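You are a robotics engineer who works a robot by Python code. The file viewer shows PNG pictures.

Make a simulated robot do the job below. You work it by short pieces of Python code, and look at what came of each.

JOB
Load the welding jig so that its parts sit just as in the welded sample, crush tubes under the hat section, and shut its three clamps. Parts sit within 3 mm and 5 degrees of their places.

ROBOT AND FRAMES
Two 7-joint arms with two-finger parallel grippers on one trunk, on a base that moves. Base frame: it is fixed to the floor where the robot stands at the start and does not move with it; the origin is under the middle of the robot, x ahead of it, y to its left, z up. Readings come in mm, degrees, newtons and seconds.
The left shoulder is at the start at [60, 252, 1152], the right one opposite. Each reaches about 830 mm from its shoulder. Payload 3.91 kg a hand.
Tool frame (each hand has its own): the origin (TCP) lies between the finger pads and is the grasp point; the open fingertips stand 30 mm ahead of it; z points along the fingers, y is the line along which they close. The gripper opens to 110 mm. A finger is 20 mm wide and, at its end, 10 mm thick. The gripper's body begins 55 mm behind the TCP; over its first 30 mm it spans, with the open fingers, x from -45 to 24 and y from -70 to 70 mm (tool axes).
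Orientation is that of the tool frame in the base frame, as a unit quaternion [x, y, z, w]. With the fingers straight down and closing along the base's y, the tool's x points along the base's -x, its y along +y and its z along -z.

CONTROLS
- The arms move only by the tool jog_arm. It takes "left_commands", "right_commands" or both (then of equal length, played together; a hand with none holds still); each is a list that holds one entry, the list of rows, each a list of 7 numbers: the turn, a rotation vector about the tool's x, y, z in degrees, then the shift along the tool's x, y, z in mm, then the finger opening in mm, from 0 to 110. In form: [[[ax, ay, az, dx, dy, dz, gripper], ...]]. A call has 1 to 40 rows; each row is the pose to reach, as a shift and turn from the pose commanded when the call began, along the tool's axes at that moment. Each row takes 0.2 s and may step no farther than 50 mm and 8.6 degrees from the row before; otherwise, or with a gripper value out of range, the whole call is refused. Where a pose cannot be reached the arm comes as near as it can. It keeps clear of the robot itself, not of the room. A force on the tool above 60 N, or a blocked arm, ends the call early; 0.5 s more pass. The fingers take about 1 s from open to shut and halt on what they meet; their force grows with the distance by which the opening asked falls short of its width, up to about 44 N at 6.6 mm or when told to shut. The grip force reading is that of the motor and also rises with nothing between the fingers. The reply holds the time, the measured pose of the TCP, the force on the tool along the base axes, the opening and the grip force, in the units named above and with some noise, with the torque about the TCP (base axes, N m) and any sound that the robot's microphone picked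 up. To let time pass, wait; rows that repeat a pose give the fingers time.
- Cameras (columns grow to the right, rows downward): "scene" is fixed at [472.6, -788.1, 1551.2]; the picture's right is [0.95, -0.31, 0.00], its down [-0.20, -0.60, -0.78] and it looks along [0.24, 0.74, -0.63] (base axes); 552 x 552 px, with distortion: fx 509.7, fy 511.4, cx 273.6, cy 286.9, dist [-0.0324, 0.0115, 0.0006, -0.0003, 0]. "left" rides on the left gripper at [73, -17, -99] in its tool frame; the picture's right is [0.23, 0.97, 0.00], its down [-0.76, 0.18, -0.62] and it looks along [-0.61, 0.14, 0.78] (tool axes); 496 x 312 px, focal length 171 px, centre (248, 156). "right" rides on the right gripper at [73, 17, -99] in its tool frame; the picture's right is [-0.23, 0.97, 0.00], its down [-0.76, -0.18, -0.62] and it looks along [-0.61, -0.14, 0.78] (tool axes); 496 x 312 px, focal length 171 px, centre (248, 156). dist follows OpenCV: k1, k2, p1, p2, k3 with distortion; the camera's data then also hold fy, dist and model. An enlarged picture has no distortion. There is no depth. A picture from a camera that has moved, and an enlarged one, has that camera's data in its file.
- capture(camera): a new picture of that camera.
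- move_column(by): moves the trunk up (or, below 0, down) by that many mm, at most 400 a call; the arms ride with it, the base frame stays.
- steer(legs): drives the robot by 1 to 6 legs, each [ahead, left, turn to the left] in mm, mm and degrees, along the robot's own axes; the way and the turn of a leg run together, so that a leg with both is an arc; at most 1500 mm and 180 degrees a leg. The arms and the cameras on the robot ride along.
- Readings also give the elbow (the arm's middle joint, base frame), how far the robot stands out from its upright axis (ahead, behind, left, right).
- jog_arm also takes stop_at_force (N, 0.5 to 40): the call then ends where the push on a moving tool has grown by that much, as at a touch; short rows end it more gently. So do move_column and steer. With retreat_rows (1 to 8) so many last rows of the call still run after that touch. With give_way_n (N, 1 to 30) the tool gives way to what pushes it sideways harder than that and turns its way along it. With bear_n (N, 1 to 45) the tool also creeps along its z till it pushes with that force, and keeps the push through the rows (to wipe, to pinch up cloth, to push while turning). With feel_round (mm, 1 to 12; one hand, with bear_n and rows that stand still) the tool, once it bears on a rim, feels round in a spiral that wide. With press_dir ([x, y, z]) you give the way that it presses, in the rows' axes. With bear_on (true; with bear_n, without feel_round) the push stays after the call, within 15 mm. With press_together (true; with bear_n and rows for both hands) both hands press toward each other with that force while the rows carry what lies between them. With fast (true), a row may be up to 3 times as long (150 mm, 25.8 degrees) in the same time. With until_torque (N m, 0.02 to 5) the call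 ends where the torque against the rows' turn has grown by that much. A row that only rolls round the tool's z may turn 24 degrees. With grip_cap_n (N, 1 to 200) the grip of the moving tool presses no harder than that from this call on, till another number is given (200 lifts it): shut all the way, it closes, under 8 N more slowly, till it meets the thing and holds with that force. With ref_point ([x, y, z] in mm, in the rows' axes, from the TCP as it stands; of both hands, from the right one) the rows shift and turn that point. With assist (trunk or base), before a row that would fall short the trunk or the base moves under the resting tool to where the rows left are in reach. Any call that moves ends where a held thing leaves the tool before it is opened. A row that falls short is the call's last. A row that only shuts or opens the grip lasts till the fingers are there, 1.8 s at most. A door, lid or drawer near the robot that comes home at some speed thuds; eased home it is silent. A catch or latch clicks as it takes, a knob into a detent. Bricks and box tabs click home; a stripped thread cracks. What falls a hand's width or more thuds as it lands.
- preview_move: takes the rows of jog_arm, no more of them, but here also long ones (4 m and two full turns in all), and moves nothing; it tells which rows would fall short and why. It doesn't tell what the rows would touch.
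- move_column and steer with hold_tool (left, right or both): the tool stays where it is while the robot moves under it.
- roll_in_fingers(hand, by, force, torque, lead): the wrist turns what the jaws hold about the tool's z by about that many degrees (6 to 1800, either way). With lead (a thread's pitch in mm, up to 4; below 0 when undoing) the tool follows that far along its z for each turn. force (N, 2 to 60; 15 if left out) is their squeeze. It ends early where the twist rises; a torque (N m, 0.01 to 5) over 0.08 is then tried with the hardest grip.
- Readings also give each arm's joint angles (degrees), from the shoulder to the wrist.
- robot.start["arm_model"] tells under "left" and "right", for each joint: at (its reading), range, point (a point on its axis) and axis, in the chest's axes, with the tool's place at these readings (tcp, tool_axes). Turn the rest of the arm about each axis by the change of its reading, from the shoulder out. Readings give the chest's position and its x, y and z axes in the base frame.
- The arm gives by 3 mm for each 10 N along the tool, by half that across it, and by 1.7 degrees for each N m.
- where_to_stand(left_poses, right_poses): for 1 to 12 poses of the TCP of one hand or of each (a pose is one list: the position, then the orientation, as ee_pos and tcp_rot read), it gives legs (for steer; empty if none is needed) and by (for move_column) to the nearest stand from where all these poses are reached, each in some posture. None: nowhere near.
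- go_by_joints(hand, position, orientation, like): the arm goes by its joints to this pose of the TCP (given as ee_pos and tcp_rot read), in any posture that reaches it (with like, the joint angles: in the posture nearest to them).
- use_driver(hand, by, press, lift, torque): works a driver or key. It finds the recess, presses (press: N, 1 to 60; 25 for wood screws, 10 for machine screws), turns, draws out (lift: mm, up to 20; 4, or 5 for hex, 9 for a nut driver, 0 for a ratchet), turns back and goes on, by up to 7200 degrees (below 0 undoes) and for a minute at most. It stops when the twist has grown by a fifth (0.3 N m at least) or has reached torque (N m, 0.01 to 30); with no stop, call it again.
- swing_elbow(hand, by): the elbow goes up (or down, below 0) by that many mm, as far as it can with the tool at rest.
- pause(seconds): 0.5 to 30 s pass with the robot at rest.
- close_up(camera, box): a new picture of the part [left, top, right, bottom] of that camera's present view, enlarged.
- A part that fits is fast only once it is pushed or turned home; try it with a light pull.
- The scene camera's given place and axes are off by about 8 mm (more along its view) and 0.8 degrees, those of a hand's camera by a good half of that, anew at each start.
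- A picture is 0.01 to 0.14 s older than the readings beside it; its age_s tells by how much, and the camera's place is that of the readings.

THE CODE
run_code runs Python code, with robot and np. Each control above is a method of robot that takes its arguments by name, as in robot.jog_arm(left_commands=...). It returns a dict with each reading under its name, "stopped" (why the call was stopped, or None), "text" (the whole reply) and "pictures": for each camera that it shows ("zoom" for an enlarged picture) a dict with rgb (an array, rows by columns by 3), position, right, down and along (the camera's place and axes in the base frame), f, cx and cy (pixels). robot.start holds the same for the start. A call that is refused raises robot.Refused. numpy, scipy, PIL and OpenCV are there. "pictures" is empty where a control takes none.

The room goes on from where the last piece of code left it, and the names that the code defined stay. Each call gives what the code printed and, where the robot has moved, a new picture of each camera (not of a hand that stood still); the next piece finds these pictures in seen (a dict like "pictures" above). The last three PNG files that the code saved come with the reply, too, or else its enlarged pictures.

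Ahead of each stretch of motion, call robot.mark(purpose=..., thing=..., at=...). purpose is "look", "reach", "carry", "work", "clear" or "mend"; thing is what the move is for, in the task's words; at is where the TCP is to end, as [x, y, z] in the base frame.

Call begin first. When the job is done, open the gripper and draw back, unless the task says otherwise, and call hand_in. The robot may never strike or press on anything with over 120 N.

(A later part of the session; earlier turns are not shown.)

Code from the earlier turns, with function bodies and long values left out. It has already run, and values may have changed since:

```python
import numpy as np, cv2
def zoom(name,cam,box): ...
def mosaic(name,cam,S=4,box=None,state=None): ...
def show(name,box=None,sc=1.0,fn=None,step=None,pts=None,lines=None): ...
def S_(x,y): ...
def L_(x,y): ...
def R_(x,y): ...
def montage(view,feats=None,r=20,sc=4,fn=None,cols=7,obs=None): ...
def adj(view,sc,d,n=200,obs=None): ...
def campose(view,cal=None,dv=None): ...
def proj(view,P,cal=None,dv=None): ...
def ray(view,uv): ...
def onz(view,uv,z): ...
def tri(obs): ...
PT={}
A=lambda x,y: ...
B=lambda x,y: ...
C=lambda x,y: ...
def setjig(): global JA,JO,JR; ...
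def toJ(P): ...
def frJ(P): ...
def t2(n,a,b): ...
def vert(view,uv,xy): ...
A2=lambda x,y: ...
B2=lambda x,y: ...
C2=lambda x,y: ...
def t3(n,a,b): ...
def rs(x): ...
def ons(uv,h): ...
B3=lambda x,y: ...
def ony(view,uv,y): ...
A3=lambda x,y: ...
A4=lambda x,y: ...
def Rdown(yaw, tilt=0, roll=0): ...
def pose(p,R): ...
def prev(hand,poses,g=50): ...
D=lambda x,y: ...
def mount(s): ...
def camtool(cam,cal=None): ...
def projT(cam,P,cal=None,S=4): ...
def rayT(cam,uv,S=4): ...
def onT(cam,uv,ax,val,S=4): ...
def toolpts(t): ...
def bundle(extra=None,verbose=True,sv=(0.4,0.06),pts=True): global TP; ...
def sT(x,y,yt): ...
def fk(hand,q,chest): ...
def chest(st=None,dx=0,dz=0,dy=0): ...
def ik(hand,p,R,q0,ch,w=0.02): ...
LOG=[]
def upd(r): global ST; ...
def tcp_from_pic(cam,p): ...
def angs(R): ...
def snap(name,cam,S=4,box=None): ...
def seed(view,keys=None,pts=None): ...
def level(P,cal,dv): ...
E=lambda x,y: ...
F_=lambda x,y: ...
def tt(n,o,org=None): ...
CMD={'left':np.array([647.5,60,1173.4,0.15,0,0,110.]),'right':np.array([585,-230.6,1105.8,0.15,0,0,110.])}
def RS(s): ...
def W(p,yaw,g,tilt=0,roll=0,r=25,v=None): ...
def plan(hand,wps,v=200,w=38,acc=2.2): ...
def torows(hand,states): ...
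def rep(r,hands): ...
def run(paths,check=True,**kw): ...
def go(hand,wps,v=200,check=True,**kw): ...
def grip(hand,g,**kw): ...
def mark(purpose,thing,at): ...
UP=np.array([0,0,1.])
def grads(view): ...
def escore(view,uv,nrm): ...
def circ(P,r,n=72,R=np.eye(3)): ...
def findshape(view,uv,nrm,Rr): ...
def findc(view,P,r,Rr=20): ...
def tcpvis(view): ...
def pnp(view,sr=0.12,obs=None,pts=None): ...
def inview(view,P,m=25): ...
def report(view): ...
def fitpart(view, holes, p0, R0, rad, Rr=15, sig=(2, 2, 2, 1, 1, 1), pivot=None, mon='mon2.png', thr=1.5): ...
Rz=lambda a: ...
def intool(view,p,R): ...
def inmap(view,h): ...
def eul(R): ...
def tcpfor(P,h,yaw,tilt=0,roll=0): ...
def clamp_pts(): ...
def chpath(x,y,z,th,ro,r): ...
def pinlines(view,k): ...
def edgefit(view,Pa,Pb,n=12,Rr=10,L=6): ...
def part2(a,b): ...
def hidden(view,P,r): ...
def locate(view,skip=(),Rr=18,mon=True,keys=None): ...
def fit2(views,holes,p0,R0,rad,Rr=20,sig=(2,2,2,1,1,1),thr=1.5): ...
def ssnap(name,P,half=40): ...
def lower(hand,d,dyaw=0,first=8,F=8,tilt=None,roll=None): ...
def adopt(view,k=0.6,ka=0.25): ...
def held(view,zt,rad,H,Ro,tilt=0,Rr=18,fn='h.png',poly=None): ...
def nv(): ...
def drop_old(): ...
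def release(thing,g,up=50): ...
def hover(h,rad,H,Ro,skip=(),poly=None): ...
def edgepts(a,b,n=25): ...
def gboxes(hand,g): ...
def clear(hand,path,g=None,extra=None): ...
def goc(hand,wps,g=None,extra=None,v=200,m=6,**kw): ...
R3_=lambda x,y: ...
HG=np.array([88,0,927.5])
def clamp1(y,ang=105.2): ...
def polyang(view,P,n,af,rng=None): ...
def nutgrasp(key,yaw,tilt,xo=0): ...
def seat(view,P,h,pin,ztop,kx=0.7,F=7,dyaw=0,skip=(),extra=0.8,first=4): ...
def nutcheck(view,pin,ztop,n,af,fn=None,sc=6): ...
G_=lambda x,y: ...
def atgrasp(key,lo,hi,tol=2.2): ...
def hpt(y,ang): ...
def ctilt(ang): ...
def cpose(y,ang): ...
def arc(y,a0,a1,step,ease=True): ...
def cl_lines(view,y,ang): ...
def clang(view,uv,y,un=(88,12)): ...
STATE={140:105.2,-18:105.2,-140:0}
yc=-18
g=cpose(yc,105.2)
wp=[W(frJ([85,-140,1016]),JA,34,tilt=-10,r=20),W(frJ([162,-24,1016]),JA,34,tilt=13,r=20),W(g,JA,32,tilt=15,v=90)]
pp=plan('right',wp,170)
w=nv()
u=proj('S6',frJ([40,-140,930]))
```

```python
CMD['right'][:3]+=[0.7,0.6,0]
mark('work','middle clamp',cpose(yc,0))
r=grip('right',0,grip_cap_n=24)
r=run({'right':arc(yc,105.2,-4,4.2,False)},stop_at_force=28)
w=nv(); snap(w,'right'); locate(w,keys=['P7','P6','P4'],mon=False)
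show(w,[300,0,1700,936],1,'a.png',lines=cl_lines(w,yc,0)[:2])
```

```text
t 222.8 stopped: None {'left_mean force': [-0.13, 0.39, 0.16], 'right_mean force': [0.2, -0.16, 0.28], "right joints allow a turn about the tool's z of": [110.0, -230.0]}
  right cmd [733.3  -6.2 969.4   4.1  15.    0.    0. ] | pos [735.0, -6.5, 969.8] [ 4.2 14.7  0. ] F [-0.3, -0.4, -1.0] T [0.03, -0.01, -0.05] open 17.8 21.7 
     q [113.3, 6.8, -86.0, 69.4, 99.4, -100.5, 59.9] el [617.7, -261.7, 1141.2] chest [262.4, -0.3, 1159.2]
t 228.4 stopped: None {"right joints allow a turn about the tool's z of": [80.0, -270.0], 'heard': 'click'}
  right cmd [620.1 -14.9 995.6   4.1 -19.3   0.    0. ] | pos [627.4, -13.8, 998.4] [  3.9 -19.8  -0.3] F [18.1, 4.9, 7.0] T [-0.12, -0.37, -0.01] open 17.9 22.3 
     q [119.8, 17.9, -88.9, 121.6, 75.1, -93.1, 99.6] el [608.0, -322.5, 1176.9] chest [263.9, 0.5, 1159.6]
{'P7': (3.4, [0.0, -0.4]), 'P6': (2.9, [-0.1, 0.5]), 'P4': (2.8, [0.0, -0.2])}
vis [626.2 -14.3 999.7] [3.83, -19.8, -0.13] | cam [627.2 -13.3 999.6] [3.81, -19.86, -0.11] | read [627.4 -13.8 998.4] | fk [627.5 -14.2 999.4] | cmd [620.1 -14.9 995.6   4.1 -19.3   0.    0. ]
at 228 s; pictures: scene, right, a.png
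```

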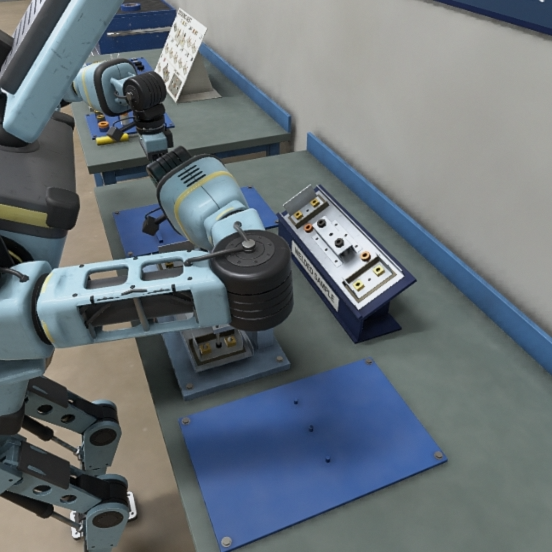

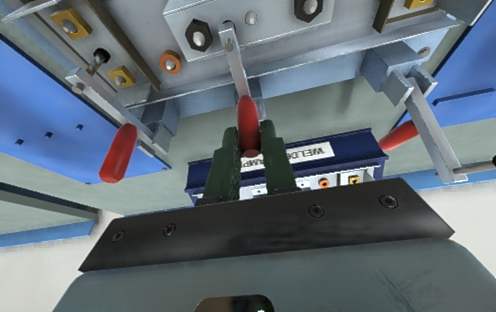

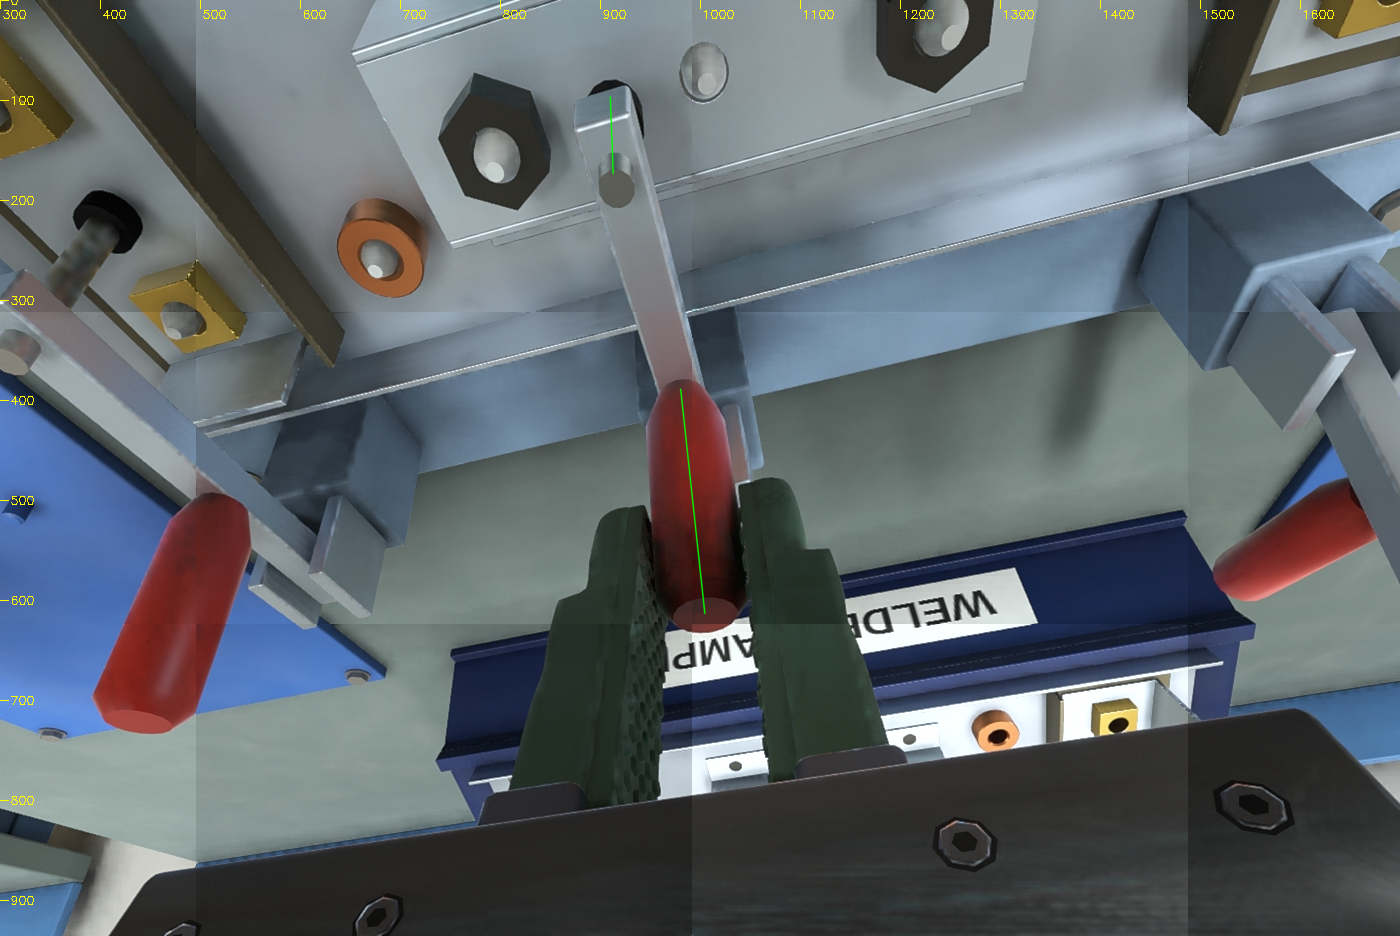

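```python
STATE[-18]=0; CLP=np.vstack([clamp1(y,a) for y,a in STATE.items()])
pkR=np.array([740,-450,1020.])
mark('clear','middle clamp handle',pkR)
run({'right':np.array([[*cpose(yc,0),JA,ctilt(0),0,32]]*2)},False)
s=CMD['right']
goc('right',[W(s[:3]+UP*50,JA,40,tilt=-15,r=18),W(frJ([70,-220,1050]),JA,60,tilt=-7,r=60),W(pkR,JA,80)],m=4)
yc=140; g=cpose(yc,105.2); mark('reach','left clamp handle',g)
rd=np.array([l['left_ee_pos'] for l in LOG[-25:]]); print(rd.mean(0),rd.std(0),CMD['left'])
wp=[W(frJ([160,215,1014]),JA,34,tilt=11,r=40),W(frJ([162,142,1014]),JA,34,tilt=14,r=16),W(g,JA,32,tilt=15,v=90)]
pp=plan('left',wp,170); print(robot.preview_move(left_commands=[torows('left',np.vstack([pp,arc(yc,105.2,-4,8)]))])['text'])
goc('left',wp,v=170,m=4)
snap('L20','left'); report('L20')
show('L20',[0,0,1984,936],0.7,'a.png',lines=cl_lines('L20',yc,105.2)[:2])
```

```text
t 229.3 stopped: None {"right joints allow a turn about the tool's z of": [80.0, -270.0]}
  right cmd [624.  -14.6 998.5   4.1 -18.    0.   32. ] | pos [623.7, -15.6, 999.5] [  3.9 -18.1  -0.2] F [1.0, 0.3, -0.2] T [0.01, 0.02, 0.03] open 31.9 0.1 
     q [119.6, 18.0, -88.5, 121.1, 77.0, -93.1, 98.9] el [607.7, -327.7, 1175.5] chest [262.8, -0.4, 1158.8]
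clear {'clamps': (7.4, 'f-', [44.0, -18.0, 1000.0])}
t 233.3 stopped: None {"right joints allow a turn about the tool's z of": [150.0, -190.0]}
  right cmd [ 740.  -450.  1020.     4.1    0.     0.    80. ] | pos [738.9, -450.2, 1018.3] [ 3.8 -0.1  0. ] F [0.4, 0.4, -0.1] T [-0.05, 0.0, 0.02] open 80.3 0.1 
     q [115.1, 65.1, -80.3, 88.0, 89.5, -99.4, 19.1] el [448.6, -539.9, 1157.5] chest [260.9, -0.0, 1162.5]
[ 564.   351.2 1009.6] [0.5 0.5 0.3] [ 563.4  350.  1010.     4.1    0.     0.    30. ]
every row is in reach
clear {'clamps': (6.7, 'f-', [157.0, 141.0, 990.0])}
t 236.4 stopped: None {"left joints allow a turn about the tool's z of": [50.0, -310.0]}
  left cmd [721.3 150.8 969.4   4.1  15.    0.   32. ] | pos [721.6, 151.4, 968.5] [ 4.1 15.2  0. ] F [0.6, -0.5, 0.3] T [0.0, 0.0, 0.0] open 32.2 0.0 
     q [117.3, 30.8, -92.9, 88.3, -74.9, 95.3, -118.4] el [581.2, 398.5, 1160.8] chest [262.0, 0.2, 1159.9]
vis [721.3 149.8 969.9] [3.9, 15.15, 0.14] | cam [721.3 149.8 969.9] [3.9, 15.15, 0.14] | read [721.6 151.4 968.5] | fk [722.1 151.3 967.9] | cmd [721.3 150.8 969.4   4.1  15.    0.   32. ]
at 236 s; pictures: scene, right, left, a.png
```

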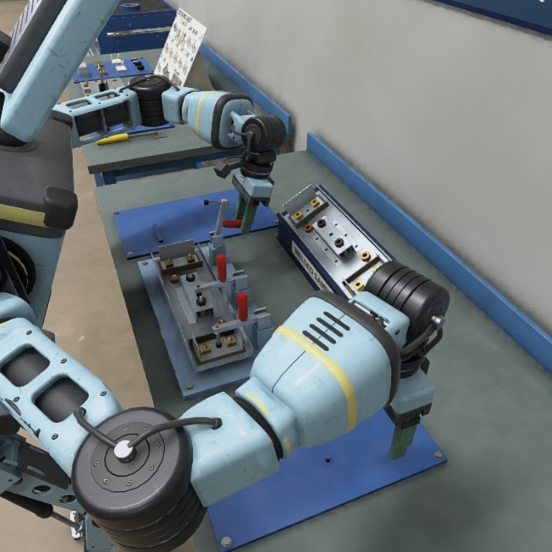

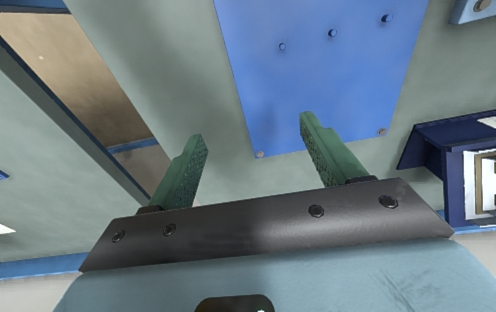

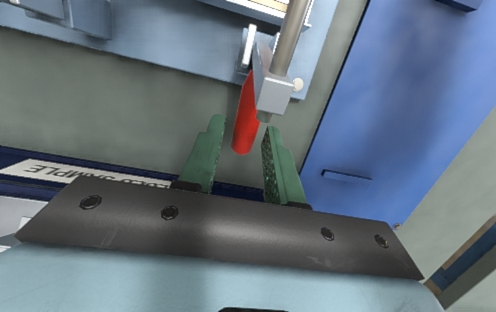

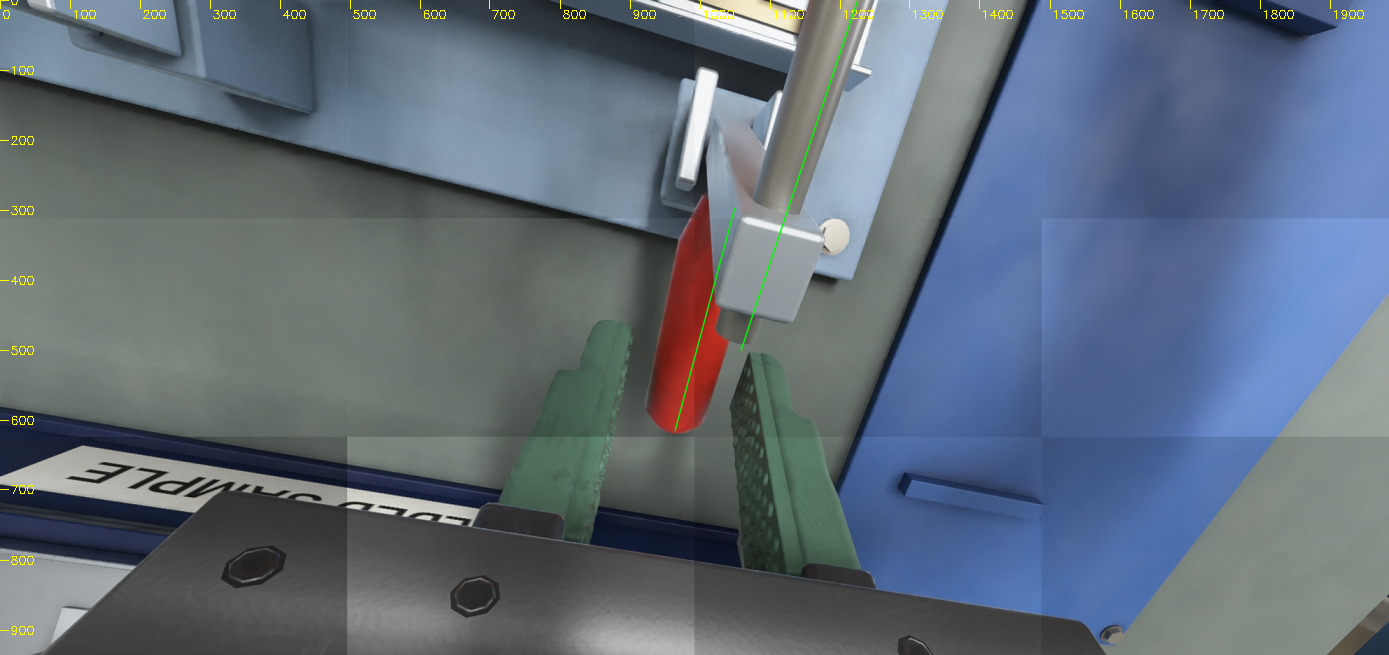

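```python
mark('work','left clamp',cpose(yc,0))
r=grip('left',0,grip_cap_n=24)
r=run({'left':arc(yc,105.2,-4,4.2,False)},stop_at_force=28)
snap('L21','left'); report('L21')
show('L21',[0,0,1700,936],0.8,'a.png',lines=cl_lines('L21',yc,0)[:2])
```

```text
t 237.3 stopped: None {'left_mean force': [-0.1, -0.27, 0.12], 'right_mean force': [0.03, 0.22, -0.01], "left joints allow a turn about the tool's z of": [50.0, -310.0]}
  left cmd [721.3 150.8 969.4   4.1  15.    0.    0. ] | pos [721.4, 150.9, 968.3] [ 4.1 15.   0.2] F [0.2, -1.0, 0.3] T [-0.02, -0.01, 0.01] open 17.7 21.9 
     q [117.3, 30.8, -92.9, 88.4, -75.0, 95.2, -118.2] el [581.2, 398.5, 1160.8] chest [261.9, 0.1, 1159.9]
t 243.1 stopped: None {"left joints allow a turn about the tool's z of": [90.0, -260.0], 'heard': 'click'}
  left cmd [608.8 142.7 995.6   4.1 -19.3   0.    0. ] | pos [616.8, 143.8, 997.7] [  4.4 -20.6  -0. ] F [16.0, 4.8, 8.0] T [-0.01, -0.5, 0.04] open 18.1 22.0 
     q [124.7, 40.5, -94.7, 136.7, -104.4, 89.6, -79.2] el [547.1, 444.3, 1197.4] chest [263.2, 0.8, 1162.2]
vis [616.2 142.8 998.8] [4.38, -20.61, -0.05] | cam [616.2 142.8 998.8] [4.38, -20.61, -0.05] | read [616.8 143.8 997.7] | fk [616.5 143.9 998.6] | cmd [608.8 142.7 995.6   4.1 -19.3   0.    0. ]
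at 243 s; pictures: scene, left, a.png
```

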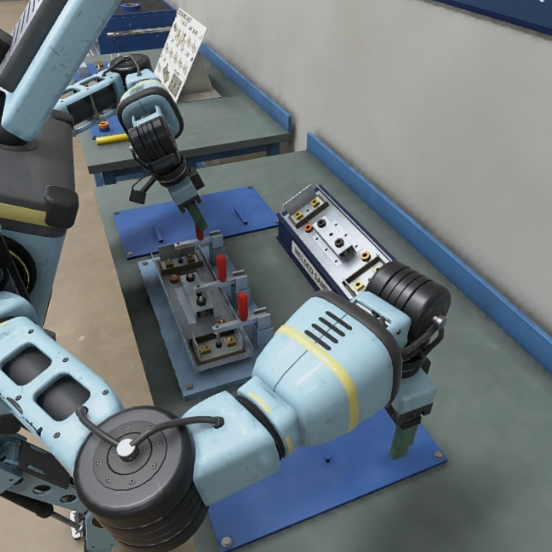

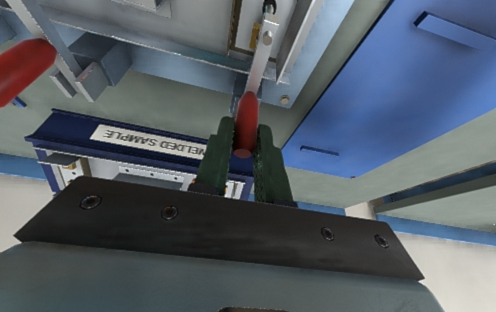

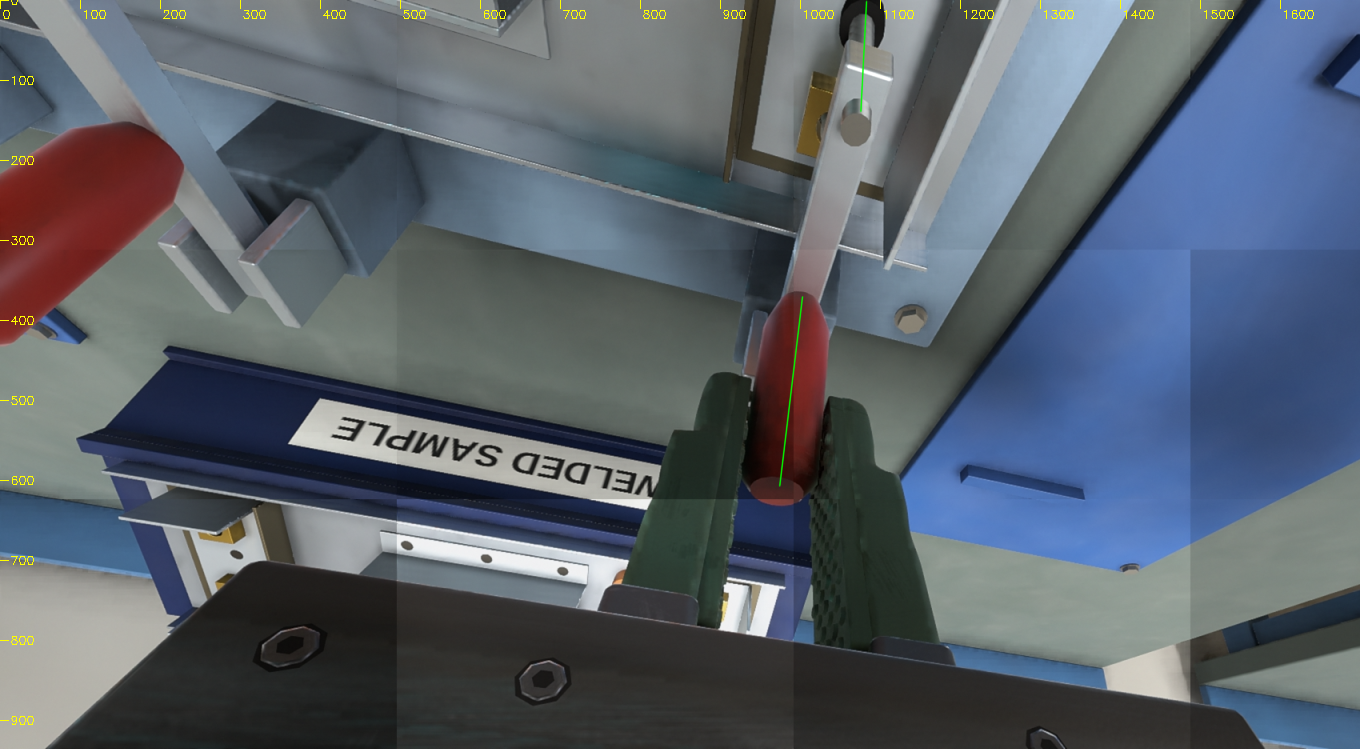

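```python
STATE[140]=0; CLP=np.vstack([clamp1(y,a) for y,a in STATE.items()])
pkL=frJ([0,150,1150]); mark('clear','left clamp handle',pkL)
run({'left':np.array([[*cpose(yc,0),JA,ctilt(0),0,32]]*2)},False)
s=CMD['left']
goc('left',[W(s[:3]+UP*50+[-8,0,0],JA,44,tilt=-13,r=25),W(pkL,JA,80)],m=4)
snap('L22','left',6); locate('L22',mon=False)
snap('S9','scene',6,[145,215,295,385])
show('S9',[880,1320,1720,2280],1.25,'a.png',lines=sum([cl_lines('S9',y,0)[:1] for y in STATE],[]))
u=proj('L22',frJ(np.array([[x,y,880] for x in(-70,110) for y in(-200,200)]))); show('L22',[*(u.min(0)-30),*(u.max(0)+30)],1.1,'b.png')
for pin,z,n,af in(('P1',893.8,4,16.8),('P2',893.8,4,16.8),('P8',893.8,4,16.8),('P9',893.8,4,16.8),('P4',919.9,6,17.3),('P6',919.9,6,17.3)):
    for vw in('S9','L22'): nutcheck(vw,pin,z,n,af)
for pin in('P3','P7'):
    P0=np.array([*PT[pin][:2],890.5]); o=[(vw,findc(vw,P0,9.9,8)[0]) for vw in('S9','L22')]; print(pin,toJ(tri(o)))
```

```text
t 244.0 stopped: None {"left joints allow a turn about the tool's z of": [90.0, -260.0]}
  left cmd [612.7 143.  998.5   4.1 -18.    0.   32. ] | pos [611.2, 143.1, 1000.1] [  3.8 -18.3  -0.1] F [0.5, -0.2, -0.4] T [-0.01, 0.03, 0.0] open 31.9 0.1 
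     q [124.6, 40.7, -94.2, 135.9, -101.6, 89.2, -80.8] el [549.2, 447.5, 1194.1] chest [261.6, 0.4, 1160.7]
clear {'clamps': (7.4, 'f-', [44.0, 140.0, 1000.0])}
t 245.9 stopped: None {"left joints allow a turn about the tool's z of": [90.0, -270.0]}
  left cmd [ 567.8  149.8 1150.     4.1    0.     0.    80. ] | pos [568.0, 148.1, 1149.1] [ 3.9 -0.1  0.3] F [-0.2, -0.4, 0.5] T [0.0, -0.02, 0.02] open 80.1 0.1 
     q [139.3, 40.6, -79.5, 123.2, -60.1, 100.6, -89.0] el [528.0, 446.0, 1266.7] chest [262.4, 1.0, 1160.7]
drop P2 [-18.7, -9.6]
{'P1': (3.3, [0.0, -0.1]), 'P3': (3.1, [-0.3, 0.0]), 'P4': (2.2, [0.7, -0.2]), 'P5': (2.6, [-0.2, 0.1]), 'P6': (3.2, [-0.2, -0.0]), 'P7': (3.5, [0.1, 0.2]), 'P9': (2.9, [-0.0, -0.0])}
vis [ 567.1  148.3 1149.5] [3.94, -0.07, 0.25] | cam [ 567.6  148.  1149.1] [3.89, -0.07, 0.2] | read [ 568.   148.1 1149.1] | fk [ 567.3  149.7 1149.7] | cmd [ 567.8  149.8 1150.     4.1    0.     0.    80. ]
P1 S9 score 2.7 angle 0.5 af 17.1 off [-0.4 -0.6  0. ]
P1 L22 score 2.9 angle -0.5 af 16.8 off [ 0.1 -0.3  0. ]
P2 S9 score 2.6 angle 0.5 af 17.1 off [ 0.2 -1.1  0. ]
P2 L22 score 2.1 angle 0.0 af 16.8 off [ 0.9 -0.5  0. ]
P8 S9 score 2.6 angle -0.5 af 17.1 off [ 0.4 -0.7  0. ]
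P8 L22 score 1.8 angle 0.0 af 16.8 off [ 0.5 -0.5  0. ]
P9 S9 score 2.7 angle 0.5 af 17.1 off [0.4 0.  0. ]
P9 L22 score 2.6 angle 0.0 af 16.8 off [0.4 0.3 0. ]
P4 S9 score 2.6 angle 0.5 af 17.3 off [ 0.4 -0.4  0. ]
P4 L22 score 3.3 angle 0.0 af 17.3 off [0.4 0.1 0. ]
P6 S9 score 2.6 angle -0.5 af 17.3 off [ 0.2 -0.7  0. ]
P6 L22 score 3.2 angle -0.5 af 17.3 off [ 0.1 -0.5  0. ]
P3 [-25.4  85.9 890.7]
P7 [ 25.3 -85.5 890.7]
at 246 s; pictures: scene, left, a.png, b.png
```

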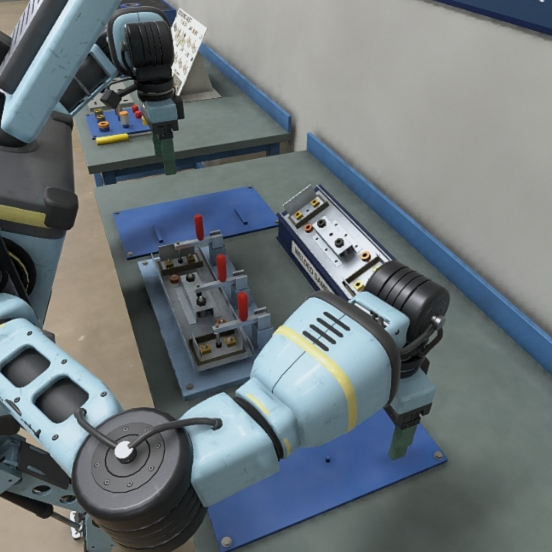

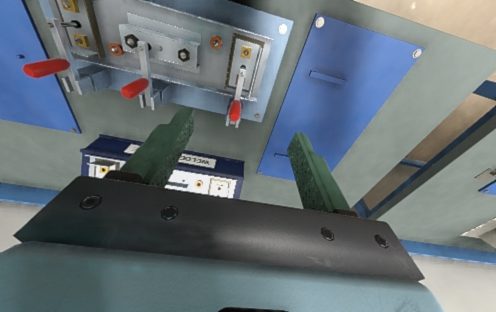

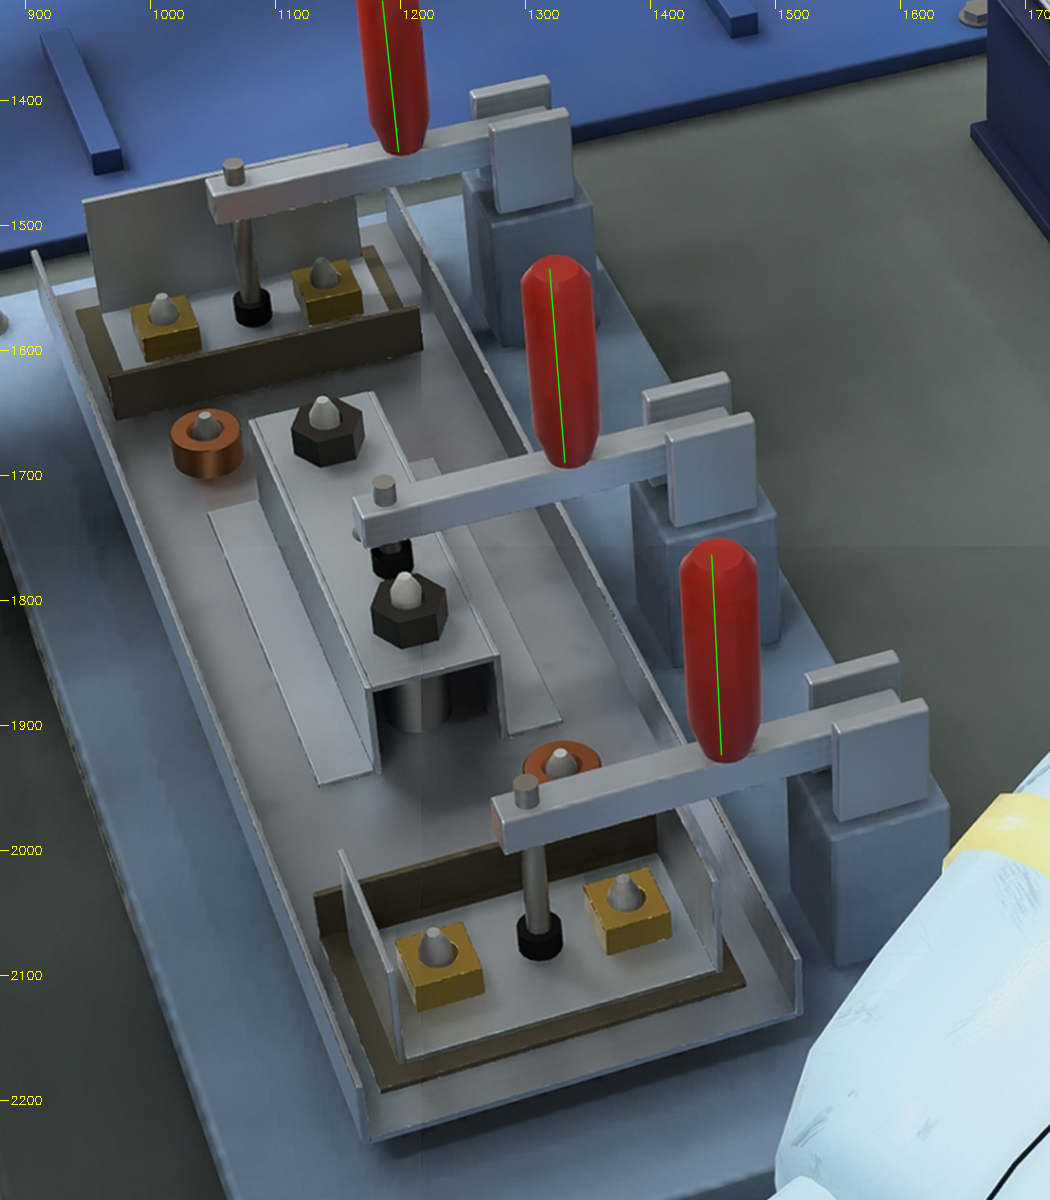

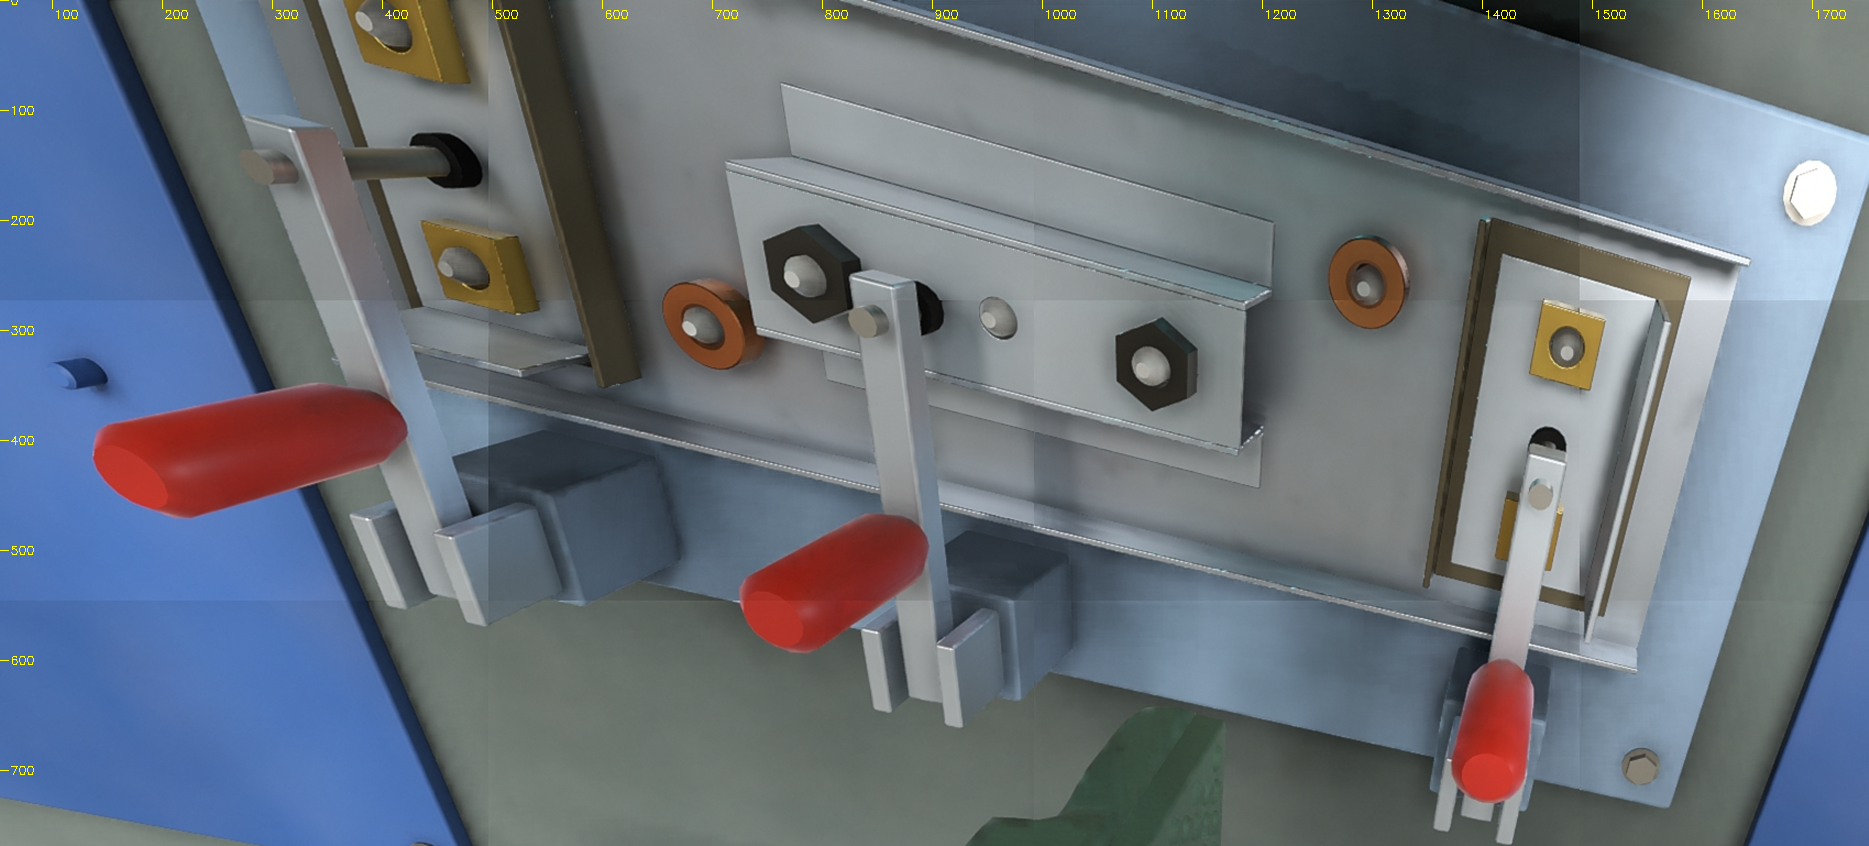

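```python
K=lambda x,y:[880+x/1.25,1320+y/1.25]
for n,pj,psm,hh in(('channel',(369,1139),(652,1012),2),('right plate a',(382,1090),(650,960),4),('right plate b',(746,984),(955,739),4),('right lip',(314,892),(520,796),18),('U top near',(342,851),(524,756),36),('U top far',(716,882),(884,659),36),
  ('hat near',(366,689),(492,583),32),('hat far',(500,656),(602,503),32),('hat left',(374,392),(391,280),32),('hat flange',(319,783),(485,682),4),('left lip a',(108,376),(152,350),18),('left lip b',(421,308),(405,162),18),('L top a',(83,202),(61,198),46),('L top b',(347,145),(277,36),46)):
    a=toJ(onz('S9',K(*pj),879+hh))[:2]; b=ons(C2(*psm),hh)[:2]; print(n,a,b,'diff',a-b)
```

```text
channel [ -52.9 -179.7] [ -53.3 -180.7] diff [0.3 1.1]
right plate a [ -46.3 -167.9] [ -45.8 -169. ] diff [-0.5  1.1]
right plate b [  44.9 -168.1] [  45.4 -169.5] diff [-0.5  1.4]
right lip [ -46.3 -112. ] [ -45.7 -113.1] diff [-0.5  1.2]
U top near [ -39.4 -119.3] [ -40.  -119.3] diff [0.6 0. ]
U top far [  40.1 -163.2] [  40.5 -162.8] diff [-0.4 -0.4]
hat near [-17.5 -60.6] [-17.3 -60.5] diff [-0.2 -0. ]
hat far [ 17.7 -61.3] [ 17.6 -60.9] diff [ 0.1 -0.4]
hat left [18.1 58.7] [17.2 58.3] diff [0.9 0.3]
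hat flange [-32.4 -59.8] [-32.7 -60.9] diff [0.3 1.2]
left lip a [-46.4 112.9] [-45.6 112.8] diff [-0.9  0.1]
left lip b [ 45.7 110.9] [ 45.9 112.3] diff [-0.2 -1.5]
L top a [-39.2 160.5] [-39.7 160.5] diff [0.5 0. ]
L top b [ 39.8 160.4] [ 39.6 160.3] diff [0.2 0.1]
at 246 s; pictures: none, as the robot has not moved
```

Request:
hand_in()

```text
Handed in.
```

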